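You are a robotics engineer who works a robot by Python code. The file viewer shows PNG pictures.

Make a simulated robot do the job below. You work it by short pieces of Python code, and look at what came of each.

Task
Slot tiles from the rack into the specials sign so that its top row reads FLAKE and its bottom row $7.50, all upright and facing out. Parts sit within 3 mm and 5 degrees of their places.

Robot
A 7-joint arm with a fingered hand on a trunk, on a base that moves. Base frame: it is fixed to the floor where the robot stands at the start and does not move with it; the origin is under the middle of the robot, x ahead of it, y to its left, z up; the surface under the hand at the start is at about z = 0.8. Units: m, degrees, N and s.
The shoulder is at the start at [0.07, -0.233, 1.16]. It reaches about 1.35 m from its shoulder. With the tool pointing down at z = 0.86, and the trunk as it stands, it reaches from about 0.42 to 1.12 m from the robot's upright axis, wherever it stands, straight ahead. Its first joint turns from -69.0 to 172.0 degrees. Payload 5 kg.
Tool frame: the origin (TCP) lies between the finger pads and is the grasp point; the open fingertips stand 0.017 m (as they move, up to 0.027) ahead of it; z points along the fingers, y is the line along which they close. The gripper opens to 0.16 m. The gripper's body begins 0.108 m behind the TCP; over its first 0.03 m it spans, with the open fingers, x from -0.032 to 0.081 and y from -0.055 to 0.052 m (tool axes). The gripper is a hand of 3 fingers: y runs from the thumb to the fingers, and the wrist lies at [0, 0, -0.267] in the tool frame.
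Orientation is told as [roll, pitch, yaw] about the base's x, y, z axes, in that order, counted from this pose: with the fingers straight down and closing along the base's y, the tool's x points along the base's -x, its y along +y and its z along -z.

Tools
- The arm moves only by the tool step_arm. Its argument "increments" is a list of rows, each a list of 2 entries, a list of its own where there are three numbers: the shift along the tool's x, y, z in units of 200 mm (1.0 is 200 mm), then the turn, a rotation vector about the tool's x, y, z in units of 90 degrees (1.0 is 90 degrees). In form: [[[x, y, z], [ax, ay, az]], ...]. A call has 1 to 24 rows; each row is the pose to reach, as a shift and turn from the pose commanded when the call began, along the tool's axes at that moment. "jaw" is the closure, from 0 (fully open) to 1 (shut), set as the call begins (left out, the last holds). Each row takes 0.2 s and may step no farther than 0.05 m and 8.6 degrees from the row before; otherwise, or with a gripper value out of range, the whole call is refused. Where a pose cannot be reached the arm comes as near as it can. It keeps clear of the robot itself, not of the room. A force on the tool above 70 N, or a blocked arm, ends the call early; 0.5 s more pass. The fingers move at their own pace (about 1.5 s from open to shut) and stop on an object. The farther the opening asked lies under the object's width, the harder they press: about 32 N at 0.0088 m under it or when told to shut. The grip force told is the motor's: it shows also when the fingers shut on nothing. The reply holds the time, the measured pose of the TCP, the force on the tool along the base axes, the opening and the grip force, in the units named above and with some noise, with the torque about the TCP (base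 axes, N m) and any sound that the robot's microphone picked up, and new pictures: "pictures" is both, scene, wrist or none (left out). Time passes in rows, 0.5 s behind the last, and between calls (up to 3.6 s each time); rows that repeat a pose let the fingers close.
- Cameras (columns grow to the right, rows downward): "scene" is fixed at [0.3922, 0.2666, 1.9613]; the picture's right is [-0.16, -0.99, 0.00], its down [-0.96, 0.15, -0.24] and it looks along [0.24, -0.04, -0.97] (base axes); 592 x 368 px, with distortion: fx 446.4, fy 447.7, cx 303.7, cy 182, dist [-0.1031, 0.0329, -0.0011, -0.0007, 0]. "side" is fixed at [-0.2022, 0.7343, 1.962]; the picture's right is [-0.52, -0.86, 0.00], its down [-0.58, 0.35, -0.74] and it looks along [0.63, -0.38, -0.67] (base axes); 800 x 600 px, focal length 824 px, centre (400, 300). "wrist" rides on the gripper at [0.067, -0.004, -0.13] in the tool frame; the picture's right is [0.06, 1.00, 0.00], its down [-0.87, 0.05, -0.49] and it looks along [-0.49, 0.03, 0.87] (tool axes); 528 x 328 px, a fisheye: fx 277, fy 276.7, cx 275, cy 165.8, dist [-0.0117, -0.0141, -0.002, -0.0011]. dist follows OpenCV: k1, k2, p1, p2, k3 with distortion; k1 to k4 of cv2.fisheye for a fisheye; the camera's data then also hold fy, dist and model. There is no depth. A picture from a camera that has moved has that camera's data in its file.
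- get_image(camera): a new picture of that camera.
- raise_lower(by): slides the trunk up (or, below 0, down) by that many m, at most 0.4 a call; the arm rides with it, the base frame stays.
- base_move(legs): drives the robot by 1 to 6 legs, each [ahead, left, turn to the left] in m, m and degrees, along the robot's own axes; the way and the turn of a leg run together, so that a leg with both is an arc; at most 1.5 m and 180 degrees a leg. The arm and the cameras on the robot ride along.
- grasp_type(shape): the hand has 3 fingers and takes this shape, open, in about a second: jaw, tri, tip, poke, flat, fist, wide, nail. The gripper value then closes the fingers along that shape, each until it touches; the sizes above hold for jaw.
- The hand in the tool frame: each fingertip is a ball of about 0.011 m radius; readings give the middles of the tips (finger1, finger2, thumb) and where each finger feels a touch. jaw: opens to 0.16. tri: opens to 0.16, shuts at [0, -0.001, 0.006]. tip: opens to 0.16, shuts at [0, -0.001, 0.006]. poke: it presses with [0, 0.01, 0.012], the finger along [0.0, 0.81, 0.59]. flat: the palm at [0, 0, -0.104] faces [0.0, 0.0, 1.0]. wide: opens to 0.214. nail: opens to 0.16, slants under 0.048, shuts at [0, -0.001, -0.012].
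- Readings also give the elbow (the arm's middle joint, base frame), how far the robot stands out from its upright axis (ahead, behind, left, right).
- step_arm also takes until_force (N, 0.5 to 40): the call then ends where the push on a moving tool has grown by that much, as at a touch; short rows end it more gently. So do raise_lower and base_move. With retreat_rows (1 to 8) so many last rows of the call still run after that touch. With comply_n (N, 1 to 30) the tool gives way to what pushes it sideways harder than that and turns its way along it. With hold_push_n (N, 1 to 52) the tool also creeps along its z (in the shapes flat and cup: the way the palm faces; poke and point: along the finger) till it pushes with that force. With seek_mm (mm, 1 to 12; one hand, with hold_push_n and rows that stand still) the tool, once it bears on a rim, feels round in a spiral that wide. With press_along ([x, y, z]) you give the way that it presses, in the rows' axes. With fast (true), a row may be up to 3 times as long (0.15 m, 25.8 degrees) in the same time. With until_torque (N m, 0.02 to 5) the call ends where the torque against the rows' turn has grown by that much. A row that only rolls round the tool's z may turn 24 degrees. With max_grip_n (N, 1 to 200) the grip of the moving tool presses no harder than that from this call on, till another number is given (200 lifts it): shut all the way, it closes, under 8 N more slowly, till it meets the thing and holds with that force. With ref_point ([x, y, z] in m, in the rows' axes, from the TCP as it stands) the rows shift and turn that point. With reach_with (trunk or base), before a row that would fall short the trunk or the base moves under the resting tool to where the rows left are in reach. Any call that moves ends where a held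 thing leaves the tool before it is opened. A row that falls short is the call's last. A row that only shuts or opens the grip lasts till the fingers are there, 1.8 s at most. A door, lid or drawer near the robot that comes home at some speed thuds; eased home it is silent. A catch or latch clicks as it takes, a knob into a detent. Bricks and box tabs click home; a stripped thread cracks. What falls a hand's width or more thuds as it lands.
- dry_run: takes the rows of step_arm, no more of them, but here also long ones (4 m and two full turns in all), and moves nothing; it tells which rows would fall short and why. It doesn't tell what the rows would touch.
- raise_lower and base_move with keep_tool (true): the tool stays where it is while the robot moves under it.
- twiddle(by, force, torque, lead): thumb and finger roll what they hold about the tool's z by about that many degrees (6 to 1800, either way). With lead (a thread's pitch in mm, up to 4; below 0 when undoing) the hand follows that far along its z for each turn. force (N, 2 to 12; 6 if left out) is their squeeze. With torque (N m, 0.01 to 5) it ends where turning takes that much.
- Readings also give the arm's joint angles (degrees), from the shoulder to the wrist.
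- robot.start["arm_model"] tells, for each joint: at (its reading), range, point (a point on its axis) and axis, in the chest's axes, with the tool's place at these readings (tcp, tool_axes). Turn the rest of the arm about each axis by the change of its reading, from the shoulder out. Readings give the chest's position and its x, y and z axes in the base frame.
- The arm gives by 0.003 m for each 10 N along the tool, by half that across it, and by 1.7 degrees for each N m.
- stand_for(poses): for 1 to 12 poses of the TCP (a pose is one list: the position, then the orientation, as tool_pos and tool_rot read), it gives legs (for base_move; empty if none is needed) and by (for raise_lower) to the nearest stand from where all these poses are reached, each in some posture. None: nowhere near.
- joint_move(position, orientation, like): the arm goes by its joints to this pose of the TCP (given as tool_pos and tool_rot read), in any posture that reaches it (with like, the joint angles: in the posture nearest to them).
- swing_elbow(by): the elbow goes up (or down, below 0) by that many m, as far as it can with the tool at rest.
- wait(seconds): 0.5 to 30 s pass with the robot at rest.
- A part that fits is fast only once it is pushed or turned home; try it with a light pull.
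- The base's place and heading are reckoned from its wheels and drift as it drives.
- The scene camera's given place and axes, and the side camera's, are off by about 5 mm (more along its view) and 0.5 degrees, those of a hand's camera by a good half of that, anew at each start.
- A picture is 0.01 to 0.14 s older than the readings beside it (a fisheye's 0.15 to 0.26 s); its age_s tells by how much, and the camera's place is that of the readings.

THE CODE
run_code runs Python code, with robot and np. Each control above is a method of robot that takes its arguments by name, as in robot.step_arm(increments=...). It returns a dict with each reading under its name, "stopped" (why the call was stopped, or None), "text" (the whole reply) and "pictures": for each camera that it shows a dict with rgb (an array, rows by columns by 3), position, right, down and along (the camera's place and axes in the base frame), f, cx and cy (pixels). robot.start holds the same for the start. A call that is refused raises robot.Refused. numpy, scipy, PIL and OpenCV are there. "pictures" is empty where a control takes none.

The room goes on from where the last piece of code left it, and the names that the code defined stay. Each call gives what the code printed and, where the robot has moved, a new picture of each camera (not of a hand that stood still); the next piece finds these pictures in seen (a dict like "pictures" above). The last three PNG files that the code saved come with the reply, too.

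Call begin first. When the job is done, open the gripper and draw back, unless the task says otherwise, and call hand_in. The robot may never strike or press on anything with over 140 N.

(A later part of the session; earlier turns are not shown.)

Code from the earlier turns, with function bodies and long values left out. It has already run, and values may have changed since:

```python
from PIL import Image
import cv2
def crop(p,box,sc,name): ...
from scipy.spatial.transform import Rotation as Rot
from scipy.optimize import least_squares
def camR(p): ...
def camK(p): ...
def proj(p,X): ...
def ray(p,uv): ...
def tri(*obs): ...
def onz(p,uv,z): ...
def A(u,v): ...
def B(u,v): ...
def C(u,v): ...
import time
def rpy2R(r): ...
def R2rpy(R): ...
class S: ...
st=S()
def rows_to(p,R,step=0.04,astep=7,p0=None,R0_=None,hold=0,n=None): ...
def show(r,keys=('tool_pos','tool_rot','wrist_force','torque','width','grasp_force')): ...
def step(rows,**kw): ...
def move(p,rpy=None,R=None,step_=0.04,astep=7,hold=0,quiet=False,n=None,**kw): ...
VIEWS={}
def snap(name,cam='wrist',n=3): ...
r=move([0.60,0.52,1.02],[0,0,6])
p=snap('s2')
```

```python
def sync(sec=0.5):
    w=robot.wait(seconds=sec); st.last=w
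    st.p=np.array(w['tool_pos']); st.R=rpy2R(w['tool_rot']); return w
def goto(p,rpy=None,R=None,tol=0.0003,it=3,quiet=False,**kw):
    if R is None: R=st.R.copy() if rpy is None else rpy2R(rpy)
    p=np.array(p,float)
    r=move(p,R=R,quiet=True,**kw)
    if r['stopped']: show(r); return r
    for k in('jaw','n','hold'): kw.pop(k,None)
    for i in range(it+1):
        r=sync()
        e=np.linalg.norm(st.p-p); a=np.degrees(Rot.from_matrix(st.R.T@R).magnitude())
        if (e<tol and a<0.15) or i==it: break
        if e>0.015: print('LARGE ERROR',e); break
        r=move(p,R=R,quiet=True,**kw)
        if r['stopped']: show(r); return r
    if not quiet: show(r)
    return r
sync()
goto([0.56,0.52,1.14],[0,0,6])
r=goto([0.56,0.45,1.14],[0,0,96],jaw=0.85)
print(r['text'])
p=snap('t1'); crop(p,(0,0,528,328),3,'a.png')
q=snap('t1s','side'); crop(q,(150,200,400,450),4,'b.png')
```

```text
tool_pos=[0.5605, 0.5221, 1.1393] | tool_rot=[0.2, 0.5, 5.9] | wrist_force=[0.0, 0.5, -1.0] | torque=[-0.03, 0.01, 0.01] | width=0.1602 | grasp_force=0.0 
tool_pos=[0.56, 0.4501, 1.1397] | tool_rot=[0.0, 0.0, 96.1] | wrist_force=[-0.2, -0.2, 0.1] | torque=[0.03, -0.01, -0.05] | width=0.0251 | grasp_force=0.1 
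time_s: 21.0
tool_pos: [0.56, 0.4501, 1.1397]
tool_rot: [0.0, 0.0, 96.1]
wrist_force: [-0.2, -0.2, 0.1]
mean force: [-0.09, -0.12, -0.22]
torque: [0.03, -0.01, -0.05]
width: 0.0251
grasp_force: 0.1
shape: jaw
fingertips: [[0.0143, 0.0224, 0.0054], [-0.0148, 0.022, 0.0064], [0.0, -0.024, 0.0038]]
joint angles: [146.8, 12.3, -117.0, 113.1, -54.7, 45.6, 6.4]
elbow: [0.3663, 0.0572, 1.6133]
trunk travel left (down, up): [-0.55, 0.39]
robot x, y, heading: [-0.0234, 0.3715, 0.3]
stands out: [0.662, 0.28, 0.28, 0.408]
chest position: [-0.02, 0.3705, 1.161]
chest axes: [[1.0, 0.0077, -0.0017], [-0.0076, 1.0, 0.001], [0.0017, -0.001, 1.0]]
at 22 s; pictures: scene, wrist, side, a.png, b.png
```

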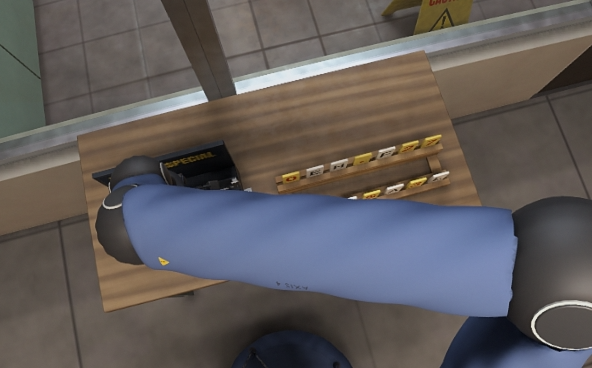

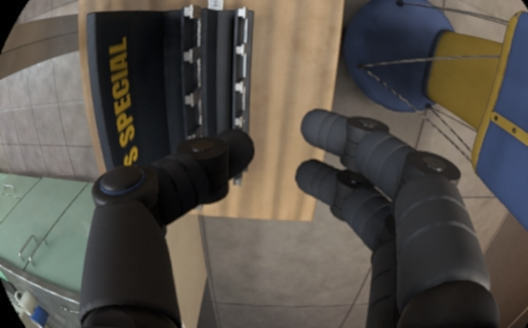

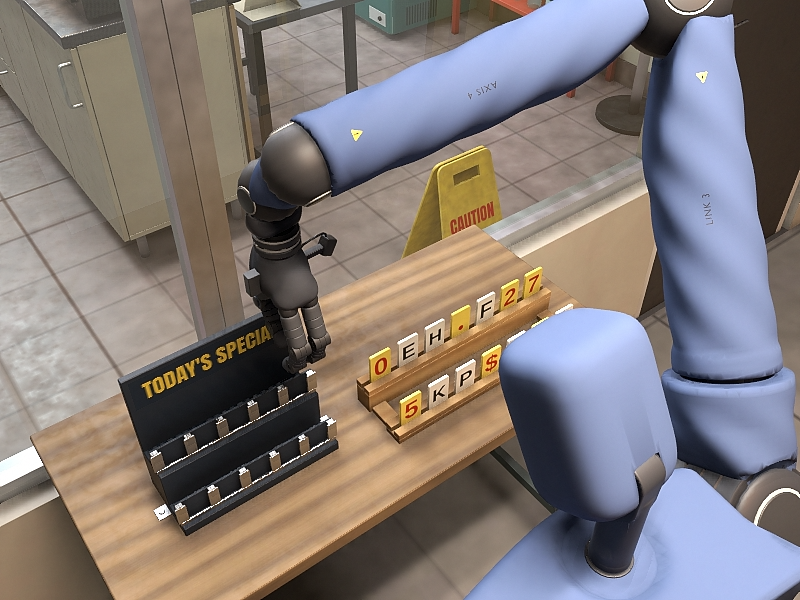

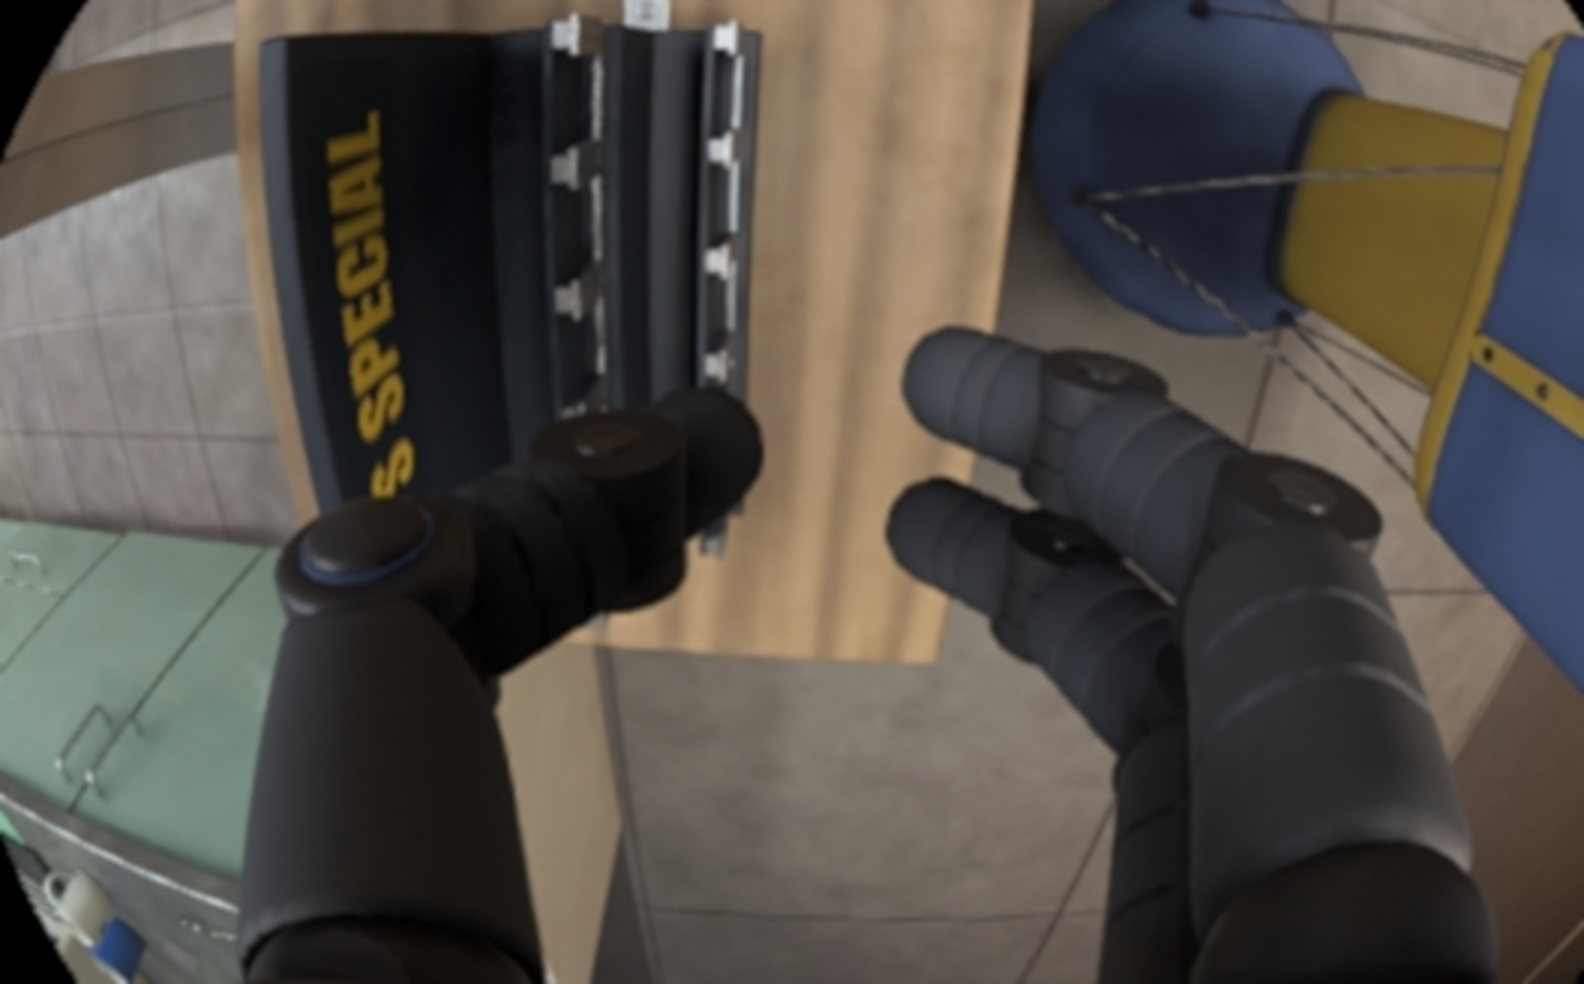

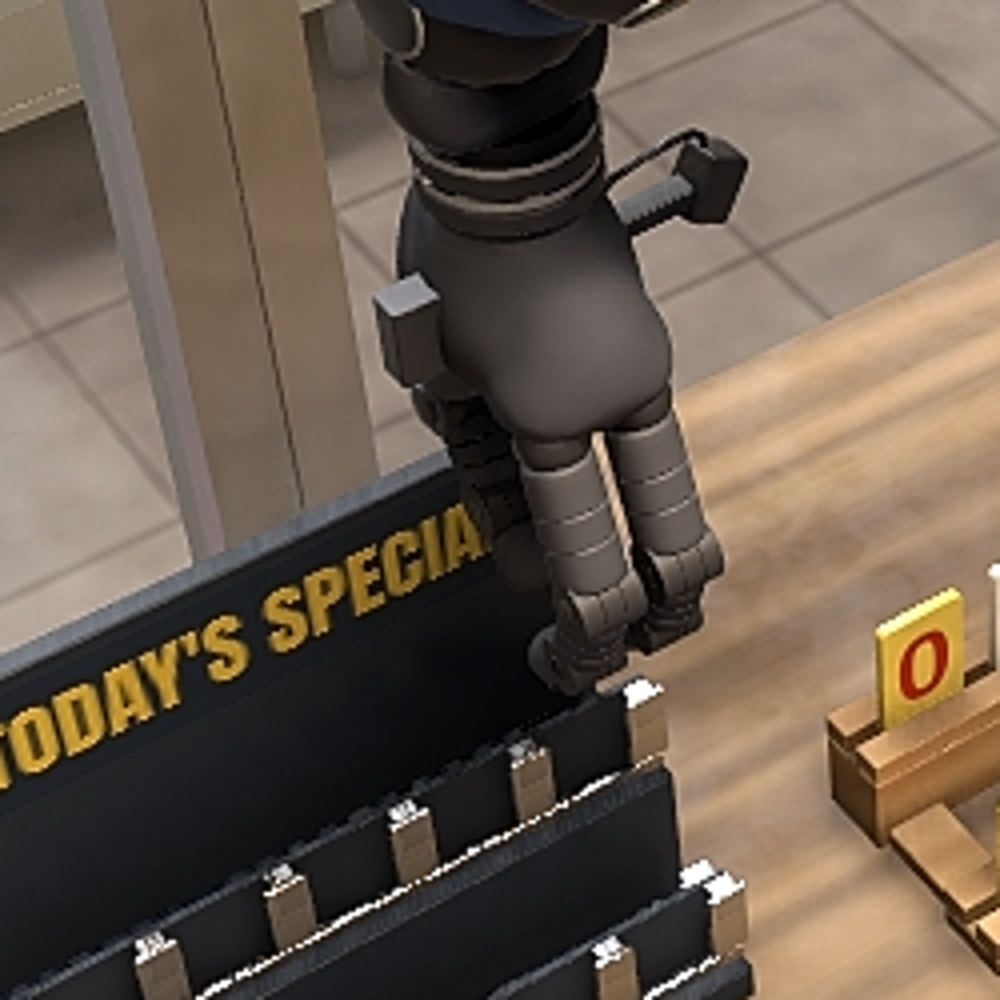

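```python
TH=5.8
def Rt(tilt=0,th=None,lean=0):
    # yaw 90+th, top of the hand leaned toward the robot by tilt
    th=TH if th is None else th
    return Rot.from_euler('z',th,degrees=True).as_matrix()@Rot.from_euler('y',-tilt,degrees=True).as_matrix()@Rot.from_euler('x',lean,degrees=True).as_matrix()@rpy2R([0,0,90])
print(Rt(10)[:,2],R2rpy(Rt(10)))
L=[('t2',[0.645,0.46,1.12],Rt(0)),('t3',[0.63,0.60,1.12],Rt(0)),('t4',[0.60,0.66,1.04],Rt(10)),('t5',[0.61,0.56,1.04],Rt(10)),('t6',[0.62,0.46,1.04],Rt(10)),('t7',[0.57,0.46,0.99],Rt(10)),('t8',[0.56,0.60,0.99],Rt(10))]
for nme,p,R in L:
    goto(p,R=R,it=1); snap(nme)
def mosaic(names,box,sc,fn,cols=2):
    ims=[Image.fromarray(VIEWS[n]['rgb']).crop(box) for n in names]
    w,h=int(ims[0].width*sc),int(ims[0].height*sc); rows=-(-len(ims)//cols)
    M=Image.new('RGB',(w*cols,h*rows))
    for i,im in enumerate(ims): M.paste(im.resize((w,h),Image.BICUBIC),((i%cols)*w,(i//cols)*h))
    M.save(fn)
mosaic(['t2','t3','t4','t5','t6','t7'],(100,0,450,260),2,'a.png')
```

```text
[ 0.1728  0.0175 -0.9848] [-10.    0.   95.8]
tool_pos=[0.645, 0.4599, 1.1205] | tool_rot=[-0.1, -0.1, 95.6] | wrist_force=[0.7, -0.3, 0.3] | torque=[-0.02, 0.0, -0.02] | width=0.0251 | grasp_force=0.0 
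tool_pos=[0.6312, 0.601, 1.1218] | tool_rot=[0.1, -0.1, 96.1] | wrist_force=[-0.3, 0.3, -0.2] | torque=[0.0, -0.01, 0.0] | width=0.0251 | grasp_force=0.1 
tool_pos=[0.6009, 0.661, 1.0397] | tool_rot=[-10.2, 0.1, 95.9] | wrist_force=[0.3, 0.3, -0.3] | torque=[-0.01, 0.02, 0.0] | width=0.0252 | grasp_force=0.0 
tool_pos=[0.6106, 0.5607, 1.0401] | tool_rot=[-10.1, 0.1, 96.1] | wrist_force=[0.1, 0.1, 0.5] | torque=[-0.01, -0.05, 0.01] | width=0.0252 | grasp_force=0.0 
tool_pos=[0.6188, 0.461, 1.0419] | tool_rot=[-10.1, -0.3, 95.6] | wrist_force=[0.1, -0.1, -0.5] | torque=[-0.02, 0.02, -0.02] | width=0.0252 | grasp_force=0.0 
tool_pos=[0.5692, 0.4606, 0.9896] | tool_rot=[-10.4, 0.3, 96.1] | wrist_force=[0.3, -0.5, -0.8] | torque=[0.0, -0.01, 0.0] | width=0.0252 | grasp_force=0.0 
tool_pos=[0.5599, 0.6004, 0.9903] | tool_rot=[-10.2, -0.1, 96.0] | wrist_force=[0.3, -0.5, -0.3] | torque=[0.04, 0.04, 0.04] | width=0.0252 | grasp_force=0.2
at 43 s; pictures: scene, wrist, side, a.png
```

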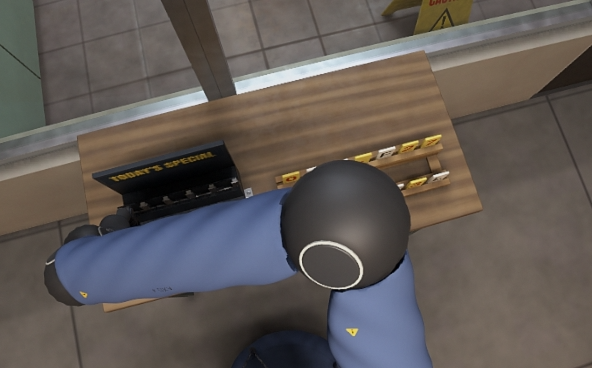

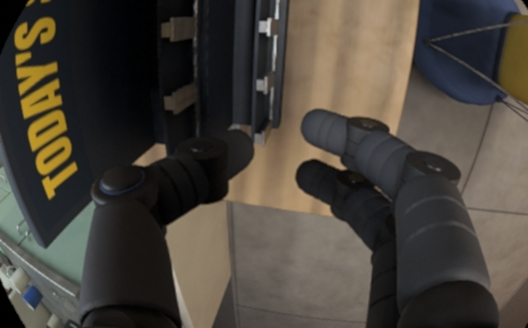

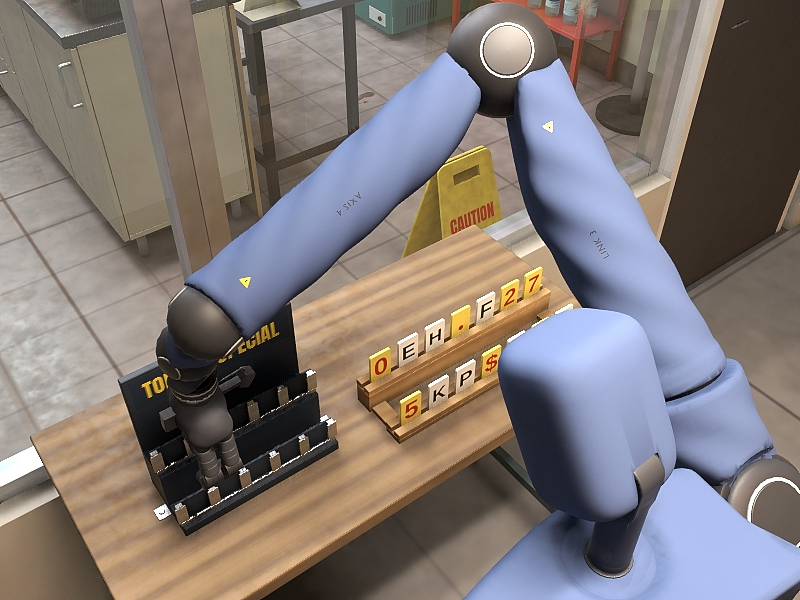

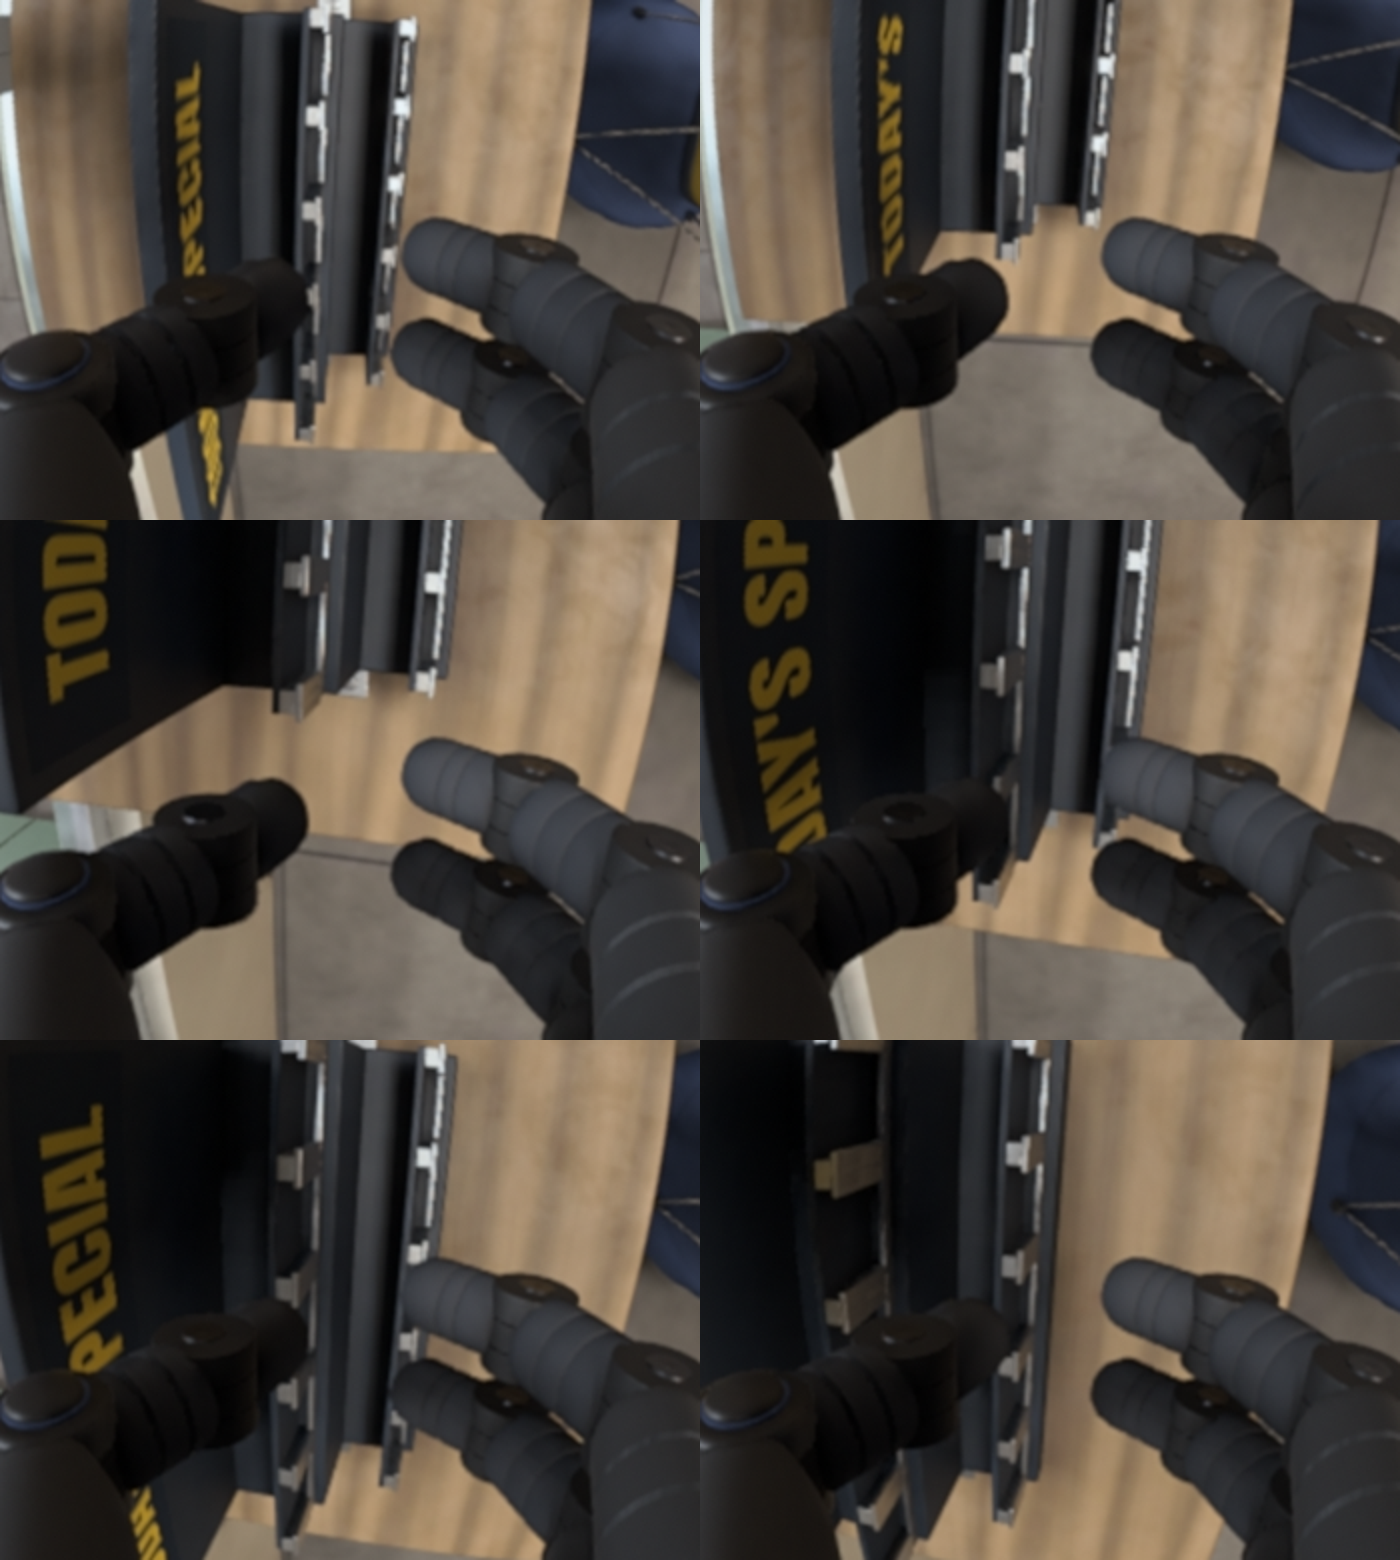

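```python
sync()
goto([0.55,0.50,1.06],R=Rt(0),it=0)
goto([0.56,0.27,1.06],R=Rt(0),it=0)
L=[('r1',[0.625,0.24,1.0],Rt(0)),('r2',[0.635,0.10,1.0],Rt(0)),('r3',[0.65,-0.04,1.0],Rt(0)),('r4',[0.66,-0.14,1.0],Rt(0)),('r5',[0.60,-0.06,1.0],Rt(20)),('r6',[0.58,0.12,1.0],Rt(20)),
('r7',[0.60,0.15,1.0],rpy2R([0,0,6])),('r8',[0.62,-0.03,1.0],rpy2R([0,0,6])),('r9',[0.54,-0.03,0.96],rpy2R([0,-20,6])),('r10',[0.52,0.15,0.96],rpy2R([0,-20,6]))]
for i,(nme,p,R) in enumerate(L):
    goto(p,R=R,it=0,**({'jaw':0.0} if i==1 else {})); snap(nme)
mosaic(['r1','r2','r3','r4','r5','r6'],(0,0,528,328),1.5,'a.png')
mosaic(['r7','r8','r9','r10'],(0,0,528,328),1.5,'b.png')
```

```text
tool_pos=[0.5499, 0.4988, 1.0599] | tool_rot=[0.0, 0.3, 95.9] | wrist_force=[-0.6, 0.4, 0.4] | torque=[0.03, 0.01, 0.01] | width=0.0252 | grasp_force=0.0 
tool_pos=[0.5596, 0.2697, 1.0625] | tool_rot=[-0.1, -0.1, 95.9] | wrist_force=[0.1, 0.4, 0.5] | torque=[0.02, -0.02, 0.02] | width=0.0252 | grasp_force=0.1 
tool_pos=[0.6262, 0.2399, 0.9962] | tool_rot=[0.4, -0.4, 95.5] | wrist_force=[0.0, -0.3, -0.7] | torque=[0.02, 0.01, -0.02] | width=0.0252 | grasp_force=0.1 
tool_pos=[0.6351, 0.1005, 1.0052] | tool_rot=[-0.1, 0.2, 96.1] | wrist_force=[0.9, 0.5, -0.6] | torque=[-0.01, 0.01, 0.03] | width=0.1596 | grasp_force=0.1 
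tool_pos=[0.6506, -0.0404, 0.9989] | tool_rot=[0.0, 0.1, 95.5] | wrist_force=[0.0, 0.4, 0.9] | torque=[-0.01, 0.02, 0.0] | width=0.1596 | grasp_force=0.1 
tool_pos=[0.6621, -0.1391, 0.9984] | tool_rot=[0.2, 0.1, 96.1] | wrist_force=[0.5, 0.1, 0.4] | torque=[0.0, 0.0, 0.01] | width=0.1596 | grasp_force=0.1 
tool_pos=[0.6005, -0.0603, 1.0017] | tool_rot=[-20.3, -0.1, 95.7] | wrist_force=[-0.5, -0.6, -1.0] | torque=[-0.01, 0.02, 0.0] | width=0.1596 | grasp_force=0.1 
tool_pos=[0.5767, 0.1216, 1.0008] | tool_rot=[-20.3, -0.1, 95.7] | wrist_force=[0.2, 0.4, -0.1] | torque=[0.03, 0.03, 0.0] | width=0.1596 | grasp_force=0.0 
tool_pos=[0.6003, 0.1491, 0.999] | tool_rot=[-0.2, 0.4, 6.1] | wrist_force=[-0.3, 0.5, 0.2] | torque=[-0.05, 0.0, -0.04] | width=0.1596 | grasp_force=0.1 
tool_pos=[0.6216, -0.0307, 1.0007] | tool_rot=[0.1, 0.1, 6.2] | wrist_force=[1.1, 0.2, -0.7] | torque=[-0.01, 0.0, 0.02] | width=0.1596 | grasp_force=0.1 
tool_pos=[0.5399, -0.03, 0.9594] | tool_rot=[0.0, -20.0, 6.1] | wrist_force=[-0.1, -1.0, 0.2] | torque=[0.04, 0.01, 0.01] | width=0.1596 | grasp_force=0.0 
tool_pos=[0.5356, 0.0431, 0.958] | tool_rot=[0.0, -20.0, 6.1] | wrist_force=[-0.5, 0.5, -0.1] | torque=[0.02, 0.01, -0.04] | width=0.1596 | grasp_force=0.0
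at 74 s; pictures: scene, wrist, side, a.png, b.png
```

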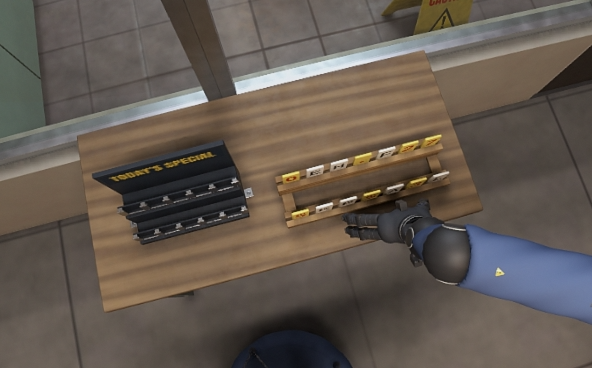

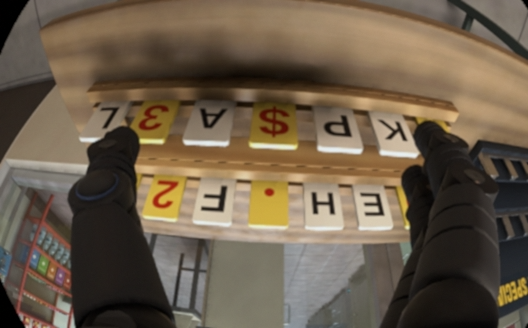

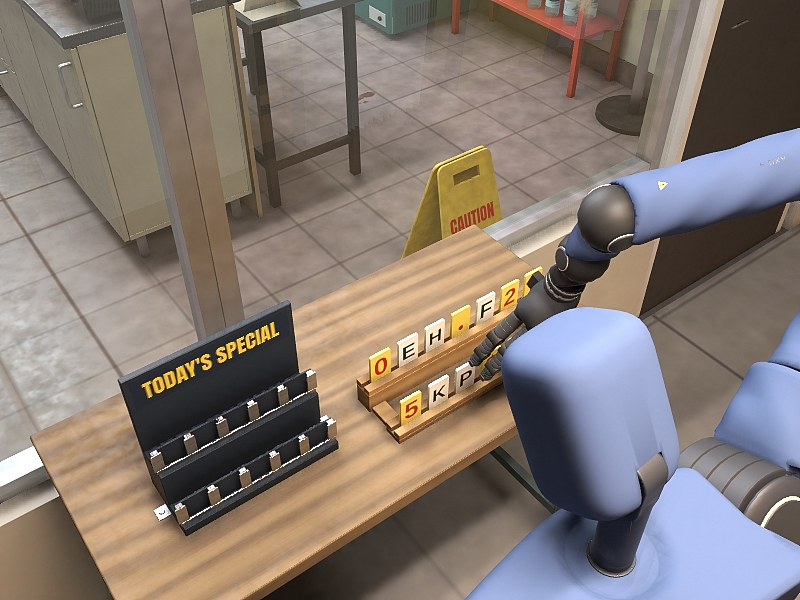

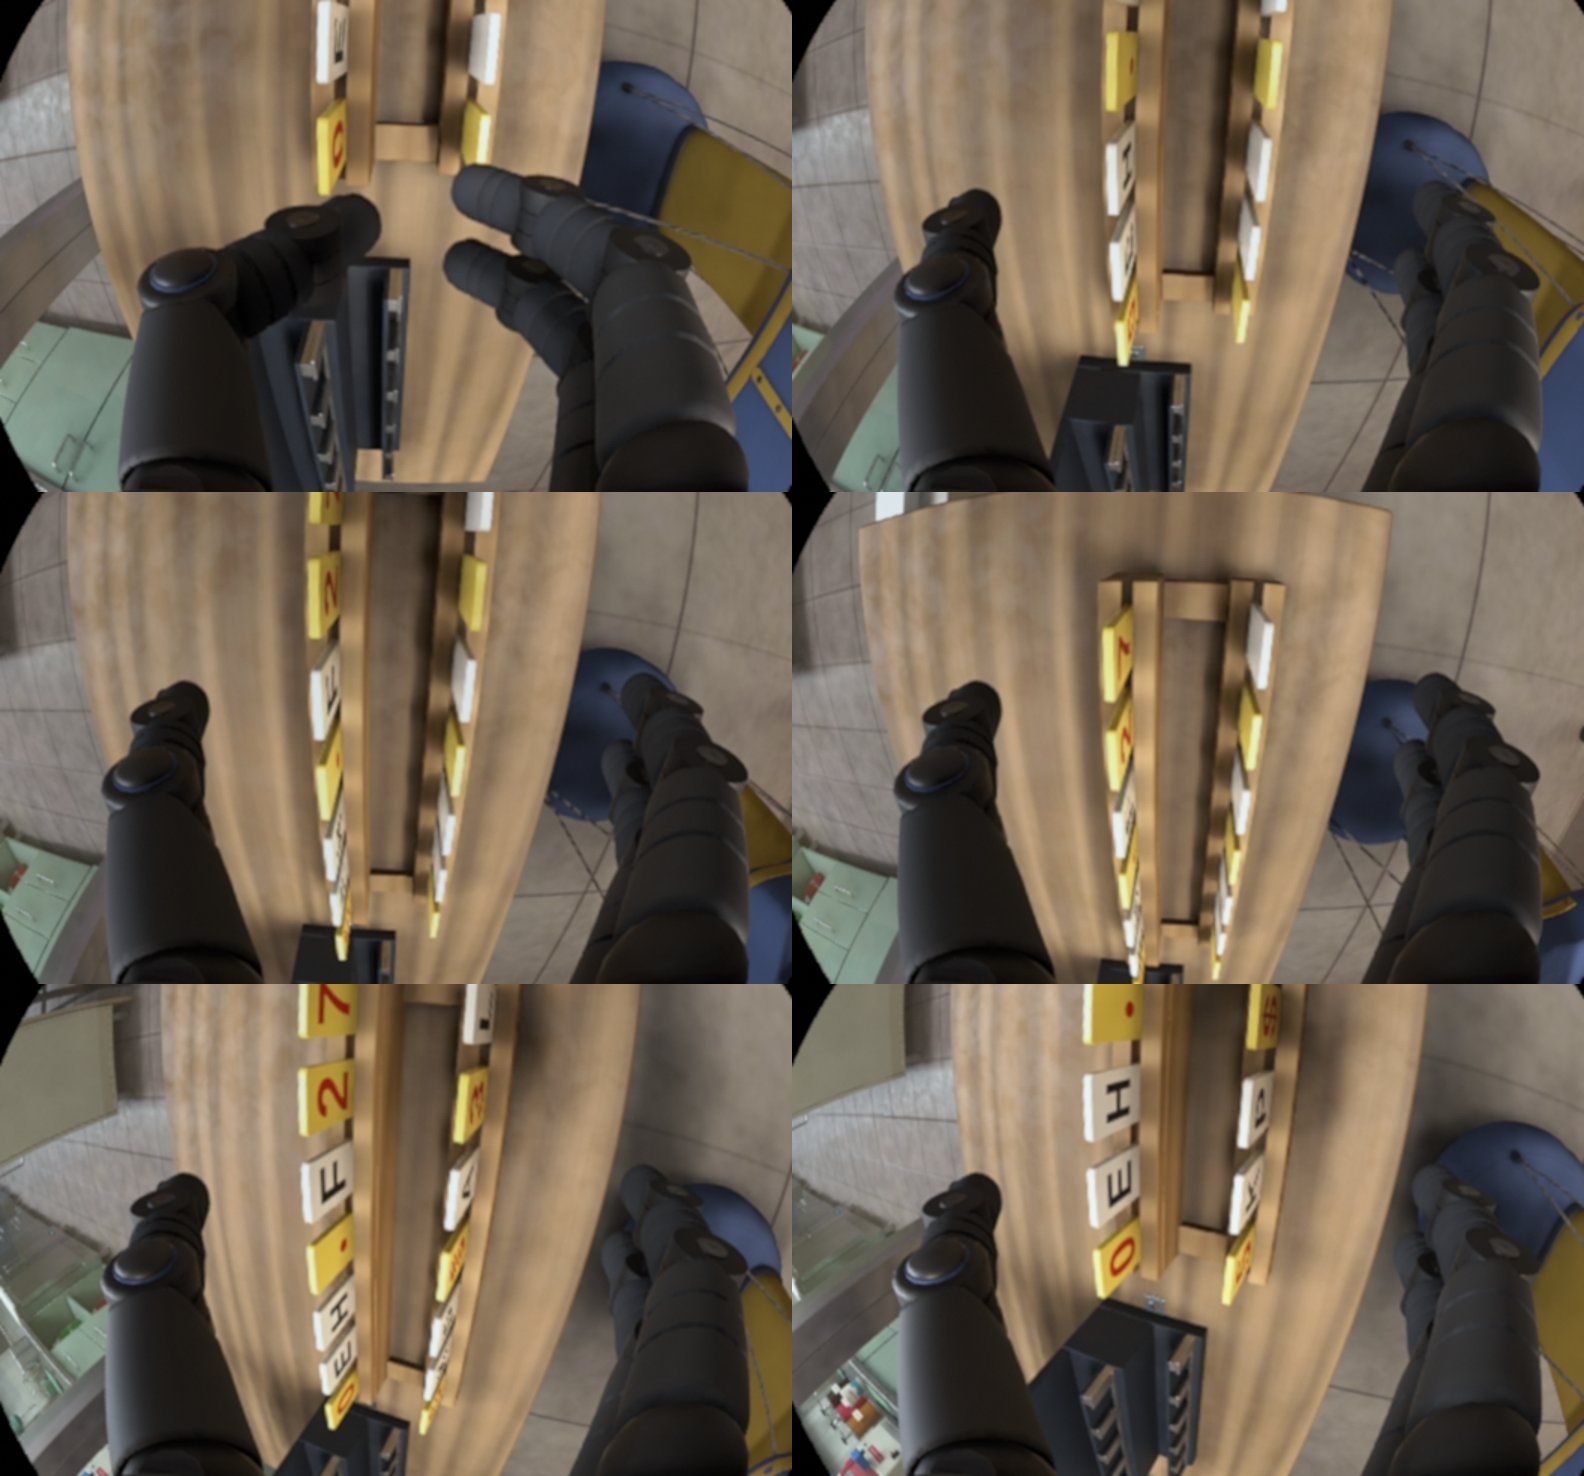

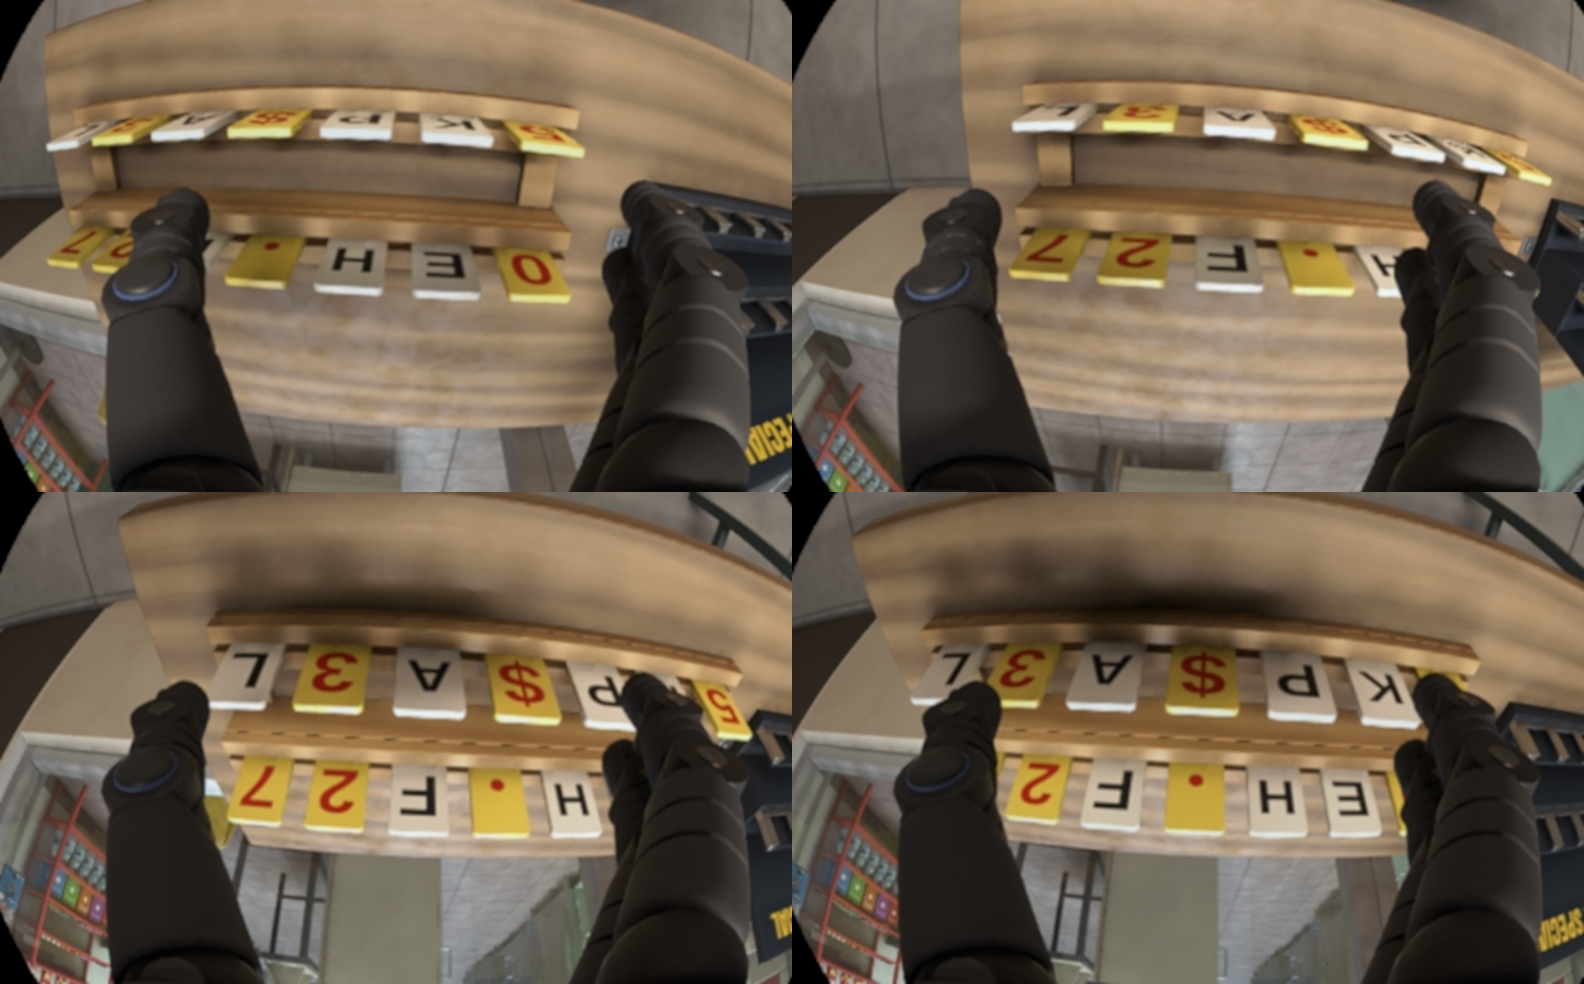

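```python
print(st.last['text'])
import pickle
pickle.dump(VIEWS,open('views.pkl','wb'))
from PIL import ImageDraw
def frame(th): 
    t=np.radians(th); return np.array([np.cos(t),np.sin(t),0]),np.array([-np.sin(t),np.cos(t),0])
# hand-eye correction: he=[dx,dy,dz (camera axes), rx,ry,rz (deg)]
def cor(p,he):
    q=dict(p); R=camR(p); R=R/np.linalg.norm(R,axis=1)[:,None]
    q['position']=p['position']+R.T@np.array(he[:3])
    R2=Rot.from_rotvec(np.radians(he[3:6])).as_matrix().T@R
    q['right'],q['down'],q['along']=R2; return q
HE=np.zeros(6)
def box_corners(c,ax,half):
    s=np.array([[i,j,k] for i in(-1,1) for j in(-1,1) for k in(-1,1)],float)
    return c+(s*half)@ax
EDG=[(a,b) for a in range(8) for b in range(a+1,8) if bin(a^b).count('1')==1]
def overlay(p,boxes,box,sc,col=(255,0,255),gain=1,pts=None):
    rgb=np.clip(255*(p['rgb']/255.)**(1/gain),0,255).astype(np.uint8)
    im=Image.fromarray(rgb).crop(box); im=im.resize((int(im.width*sc),int(im.height*sc)),Image.BICUBIC); d=ImageDraw.Draw(im)
    for (c,ax,h) in boxes:
        Cn=box_corners(c,ax,h); cam=ax@(p['position']-c)
        for a,b in EDG:
            vis=False
            for k in range(3):
                bit=4>>k
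                if (a^b)!=bit:
                    sg=1 if a&bit else -1
                    if sg*cam[k]>h[k]: vis=True
            if not vis: continue
            uv=proj(p,np.linspace(Cn[a],Cn[b],12)); uv=(uv+.5-box[:2])*sc
            d.line([tuple(x) for x in uv],fill=col,width=1)
    if pts is not None:
        for u in (np.array(pts)+.5-box[:2])*sc: d.ellipse([u[0]-2,u[1]-2,u[0]+2,u[1]+2],fill=(0,255,0))
    return im
def grid(ims,fn,cols=2):
    w=max(i.width for i in ims);h=max(i.height for i in ims); M=Image.new('RGB',(w*cols,h*(-(-len(ims)//cols))))
    for i,im in enumerate(ims): M.paste(im,((i%cols)*w,(i//cols)*h))
    M.save(fn)
def b2(u,v,ox,oy): return ((u-ox)/1.5-.5,(v-oy)/1.5-.5)
V=VIEWS
print(tri((V['r7'],b2(347,292,0,0)),(V['r10'],b2(1279,835,792,492)),(V['r6'],b2(1088,1105,792,984)),(V['r2'],b2(1111,175,792,0))))
print(tri((V['r8'],b2(1230,289,792,0)),(V['r9'],b2(419,835,0,492)),(V['r5'],b2(305,1191,0,984)),(V['r3'],b2(316,707,0,492))))
print(tri((V['r7'],b2(355,136,0,0)),(V['r10'],b2(1302,717,792,492)),(V['r6'],b2(1245,1110,792,984)),(V['r2'],b2(1266,170,792,0))))
print(tri((V['r8'],b2(1240,135,792,0)),(V['r9'],b2(429,714,0,492)),(V['r5'],b2(452,1197,0,984)),(V['r3'],b2(470,690,0,492))))
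```

```text
time_s: 73.9
tool_pos: [0.5356, 0.0431, 0.958]
tool_rot: [0.0, -20.0, 6.1]
wrist_force: [-0.1, 0.7, 0.3]
mean force: [-0.19, 0.12, 0.28]
torque: [0.01, -0.05, -0.03]
width: 0.1596
grasp_force: 0.0
shape: jaw
fingertips: [[0.0161, 0.0907, 0.0065], [-0.0149, 0.0914, 0.0063], [-0.0001, -0.0924, 0.0059]]
joint angles: [154.4, 57.5, -146.2, 143.9, -60.9, 0.9, 70.0]
elbow: [0.2199, -0.3203, 1.435]
trunk travel left (down, up): [-0.55, 0.39]
robot x, y, heading: [-0.0234, 0.3715, 0.3]
stands out: [0.581, 0.28, 0.28, 0.791]
chest position: [-0.0212, 0.3695, 1.1603]
chest axes: [[1.0, 0.0077, -0.0013], [-0.0077, 1.0, 0.0024], [0.0013, -0.0024, 1.0]]
(array([0.6882, 0.1203, 0.9155]), [array([-0.3, -1.6]), array([-1.6, -0.2]), array([-0.9,  1. ]), array([-0.5,  1.4])])
(array([ 0.7015, -0.0013,  0.9155]), [array([-0.5, -0.1]), array([-1.3, -0.8]), array([0.2, 2. ]), array([-1.1,  0.1])])
(array([0.5974, 0.1108, 0.884 ]), [array([-0.9, -1.6]), array([-0.6,  0.2]), array([-0.5,  2.2]), array([-1. , -0.7])])
(array([ 0.6108, -0.0119,  0.8824]), [array([-1.1, -1.6]), array([-1.9, -0.9]), array([-0.7,  2.1]), array([-1.6,  0.8])])
at 74 s; pictures: none, as the robot has not moved
```

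```python
from scipy.ndimage import map_coordinates,gaussian_filter
NAMES=list('0EH.F27')+list('5KP$A3L')
def tile_boxes(x):
    th,W,T,zb,zf=x[:5]; n,u=frame(th); out=[]
    for i in range(14):
        a,b,tl=x[5+3*i:8+3*i]; zt=zb if i<7 else zf; H=0.05
        up=np.array([0,0,1.])*np.cos(tl)+n*np.sin(tl); nn=np.cross(u,up)
        out.append((n*a+u*b+np.array([0,0,zt])-up*H/2,np.array([nn,u,up]),np.array([T/2,W/2,H/2])))
    return out
n_,u_=frame(5.8)
pH=np.array([0.6882,0.1203,0]);pP=np.array([0.5974,0.1108,0])
xr=np.r_[5.8,0.042,0.006,0.9155,0.883,np.ravel([[pH@n_,pH@u_+(2-i)*0.061,0] for i in range(7)]),np.ravel([[pP@n_,pP@u_+(2-i)*0.061,0] for i in range(7)])]
def occluded(P,cam,boxes):
    occ=np.zeros(len(P),bool); D=cam-P
    for c,ax,h in boxes:
        o=(P-c)@ax.T; d=D@ax.T; d[np.abs(d)<1e-12]=1e-12; hh=h-0.0002
        t1=(-hh-o)/d;t2=(hh-o)/d; tn=np.minimum(t1,t2).max(1); tf=np.maximum(t1,t2).min(1)
        occ|=(tn<tf)&(tf>0)&(tn<1)
    return occ
def finger_mask(p):
    g=gaussian_filter(p['rgb'].astype(float),(1,1,0)); dark=(g.max(2)<105)&(g.max(2)-g.min(2)<22)
    dark=cv2.morphologyEx(dark.astype(np.uint8),cv2.MORPH_OPEN,np.ones((9,9),np.uint8))
    return cv2.dilate(dark,np.ones((9,9),np.uint8))>0
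def tile_samples(boxes,cam):
    S=[]
    for i,(c,ax,h) in enumerate(boxes):
        lc=ax@(cam-c)
        # silhouette edges only
        for sn in(-1,1):
            fv=sn*lc[0]>h[0]
            if not fv:
                for t in np.linspace(-.7,.7,6): S.append((i,sn,t,1,1))
            for su in(-1,1):
                sv=su*lc[1]>h[1]
                if fv!=sv:
                    for t in np.linspace(-.3,.75,5): S.append((i,sn,su,t,2))
            if fv and abs(lc[0])>0.03:
                for t in np.linspace(-.7,.7,6): S.append((i,sn,t,1,1+10))
        for su in(-1,1):
            if not su*lc[1]>h[1]: S.append((i,0,su,1,0))
    return np.array(S,float)
def spts(boxes,S):
    Cc=np.array([b[0] for b in boxes]);AX=np.array([b[1] for b in boxes]);Hh=np.array([b[2] for b in boxes]); i=S[:,0].astype(int)
    return Cc[i]+np.einsum('nk,nkj->nj',S[:,1:4]*Hh[i],AX[i]),AX[i,S[:,4].astype(int)%10]
def edge_search(p,P,Dv,rng,mask=None,minc=4,gray=False):
    uv=proj(p,P); t=proj(p,P+Dv*1e-3)-uv; ln=np.linalg.norm(t,axis=1); t/=ln[:,None]; nr=np.c_[-t[:,1],t[:,0]]
    s=np.arange(-rng-1,rng+1.01,0.25); im=p['rgb'].astype(float); prof=0
    for o in(-1,0,1):
        xy=uv[:,None]+nr[:,None]*s[None,:,None]+t[:,None]*o
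        prof=prof+np.stack([map_coordinates(im[...,k],[xy[...,1],xy[...,0]],order=1,mode='nearest') for k in range(3)],-1)/3
    g=np.linalg.norm(prof[:,8:]-prof[:,:-8],axis=2)/2; ss=s[4:-4]
    g=gaussian_filter(g,(0,1.5),mode='nearest')
    k=g.argmax(1); ok=(k>0)&(k<len(ss)-1); k=np.clip(k,1,len(ss)-2); r=np.arange(len(k))
    a,b,c=g[r,k-1],g[r,k],g[r,k+1]; off=ss[k]+0.25*np.clip(0.5*(a-c)/(a-2*b+c-1e-9),-1,1)
    h,w=im.shape[:2]; ok&=(b>minc)&(uv[:,0]>4)&(uv[:,0]<w-5)&(uv[:,1]>4)&(uv[:,1]<h-5)&(ln>0.25)
    if mask is not None: ok&=~mask[np.clip(uv[:,1].astype(int),0,h-1),np.clip(uv[:,0].astype(int),0,w-1)]
    return uv+nr*off[:,None],nr,ok,b
RV=['r%d'%i for i in range(1,11)]
MASK={k:finger_mask(V[k]) for k in RV}
def fit_rack(xr,HE,rng,names=RV,free_he=True,free_tilt=False):
    obs=[]
    for k in names:
        p=cor(V[k],HE); bx=tile_boxes(xr); S=tile_samples(bx,p['position']); P,Dv=spts(bx,S)
        m,nr,ok,b=edge_search(p,P,Dv,rng,MASK[k],minc=8); ok&=~occluded(P,p['position'],bx)&(np.linalg.norm(P-p['position'],axis=1)<0.33)&(S[:,4]<10)
        obs.append((k,S[ok],m[ok],nr[ok]))
    def res(z,per=False):
        bx=tile_boxes(z[6:]); o=[]
        for k,S,m,nr in obs:
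            P,_=spts(bx,S); o.append(((proj(cor(V[k],z[:6]),P)-m)*nr).sum(1))
        if per: return o
        o.append(z[:3]/0.003*0.5);o.append(z[3:6]/0.3*0.5); o.append(z[6+7::3]/(0.03 if free_tilt else 0.001))
        if not free_he: o.append((z[:6]-HE)*1e5)
        return np.concatenate(o)
    z0=np.r_[HE,xr]; sol=least_squares(res,z0,loss='soft_l1',f_scale=0.4,x_scale='jac',max_nfev=15)
    o=res(sol.x,True)
    return sol.x[6:],sol.x[:6],[(k[0],len(a),round(float(np.median(np.abs(a))),2)) for k,a in zip(obs,o)]
t0=time.time()
for rng in(4,3,2,1.5):
    xr,HE,e=fit_rack(xr,HE,rng,free_tilt=rng<3); print(HE,xr[:5],e)
print(xr[5:].reshape(-1,3),time.time()-t0)
grid([overlay(cor(V[k],HE),tile_boxes(xr),np.array(b),3.5) for k,b in [('r7',(150,60,390,220)),('r10',(150,90,390,250)),('r3',(150,0,390,200)),('r6',(150,0,390,200))]],'a.png')
```

```text
[-0.0004 -0.003   0.0032 -0.3896  0.1636  0.07  ] [6.302  0.0421 0.0062 0.9144 0.8821] [('r1', 36, 0.56), ('r2', 98, 0.31), ('r3', 102, 0.45), ('r4', 85, 0.48), ('r5', 98, 0.3), ('r6', 108, 0.34), ('r7', 127, 0.33), ('r8', 130, 0.35), ('r9', 131, 0.61), ('r10', 135, 0.4)]
[-0.0003 -0.003   0.0033 -0.3812  0.1455  0.0888] [6.1792 0.0421 0.0061 0.9147 0.8822] [('r1', 40, 0.36), ('r2', 95, 0.29), ('r3', 107, 0.35), ('r4', 88, 0.42), ('r5', 105, 0.29), ('r6', 106, 0.34), ('r7', 137, 0.27), ('r8', 148, 0.32), ('r9', 133, 0.61), ('r10', 143, 0.4)]
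[-0.0006 -0.0015  0.0029 -0.0978  0.1918  0.095 ] [6.1785 0.0422 0.0061 0.9153 0.8826] [('r1', 40, 0.61), ('r2', 96, 0.23), ('r3', 108, 0.29), ('r4', 81, 0.37), ('r5', 103, 0.27), ('r6', 107, 0.32), ('r7', 141, 0.25), ('r8', 141, 0.35), ('r9', 132, 0.41), ('r10', 141, 0.28)]
[-0.0007 -0.0009  0.0026  0.0313  0.2222  0.1108] [6.2049 0.0423 0.006  0.9154 0.8828] [('r1', 41, 0.52), ('r2', 93, 0.19), ('r3', 102, 0.26), ('r4', 82, 0.4), ('r5', 94, 0.27), ('r6', 106, 0.34), ('r7', 135, 0.23), ('r8', 138, 0.31), ('r9', 120, 0.36), ('r10', 139, 0.25)]
[[ 0.6959  0.1702 -0.0002]
 [ 0.6959  0.1095 -0.0004]
 [ 0.6955  0.0471  0.0119]
 [ 0.6953 -0.015   0.0117]
 [ 0.6955 -0.0765  0.0066]
 [ 0.695  -0.1385 -0.0006]
 [ 0.695  -0.2009 -0.0098]
 [ 0.6063  0.171  -0.0248]
 [ 0.6063  0.109   0.0012]
 [ 0.606   0.0471  0.0043]
 [ 0.6058 -0.0146  0.0192]
 [ 0.6058 -0.076   0.0184]
 [ 0.6056 -0.1377  0.0059]
 [ 0.6052 -0.1997  0.0105]] 5.230398893356323
at 74 s; pictures: a.png
```

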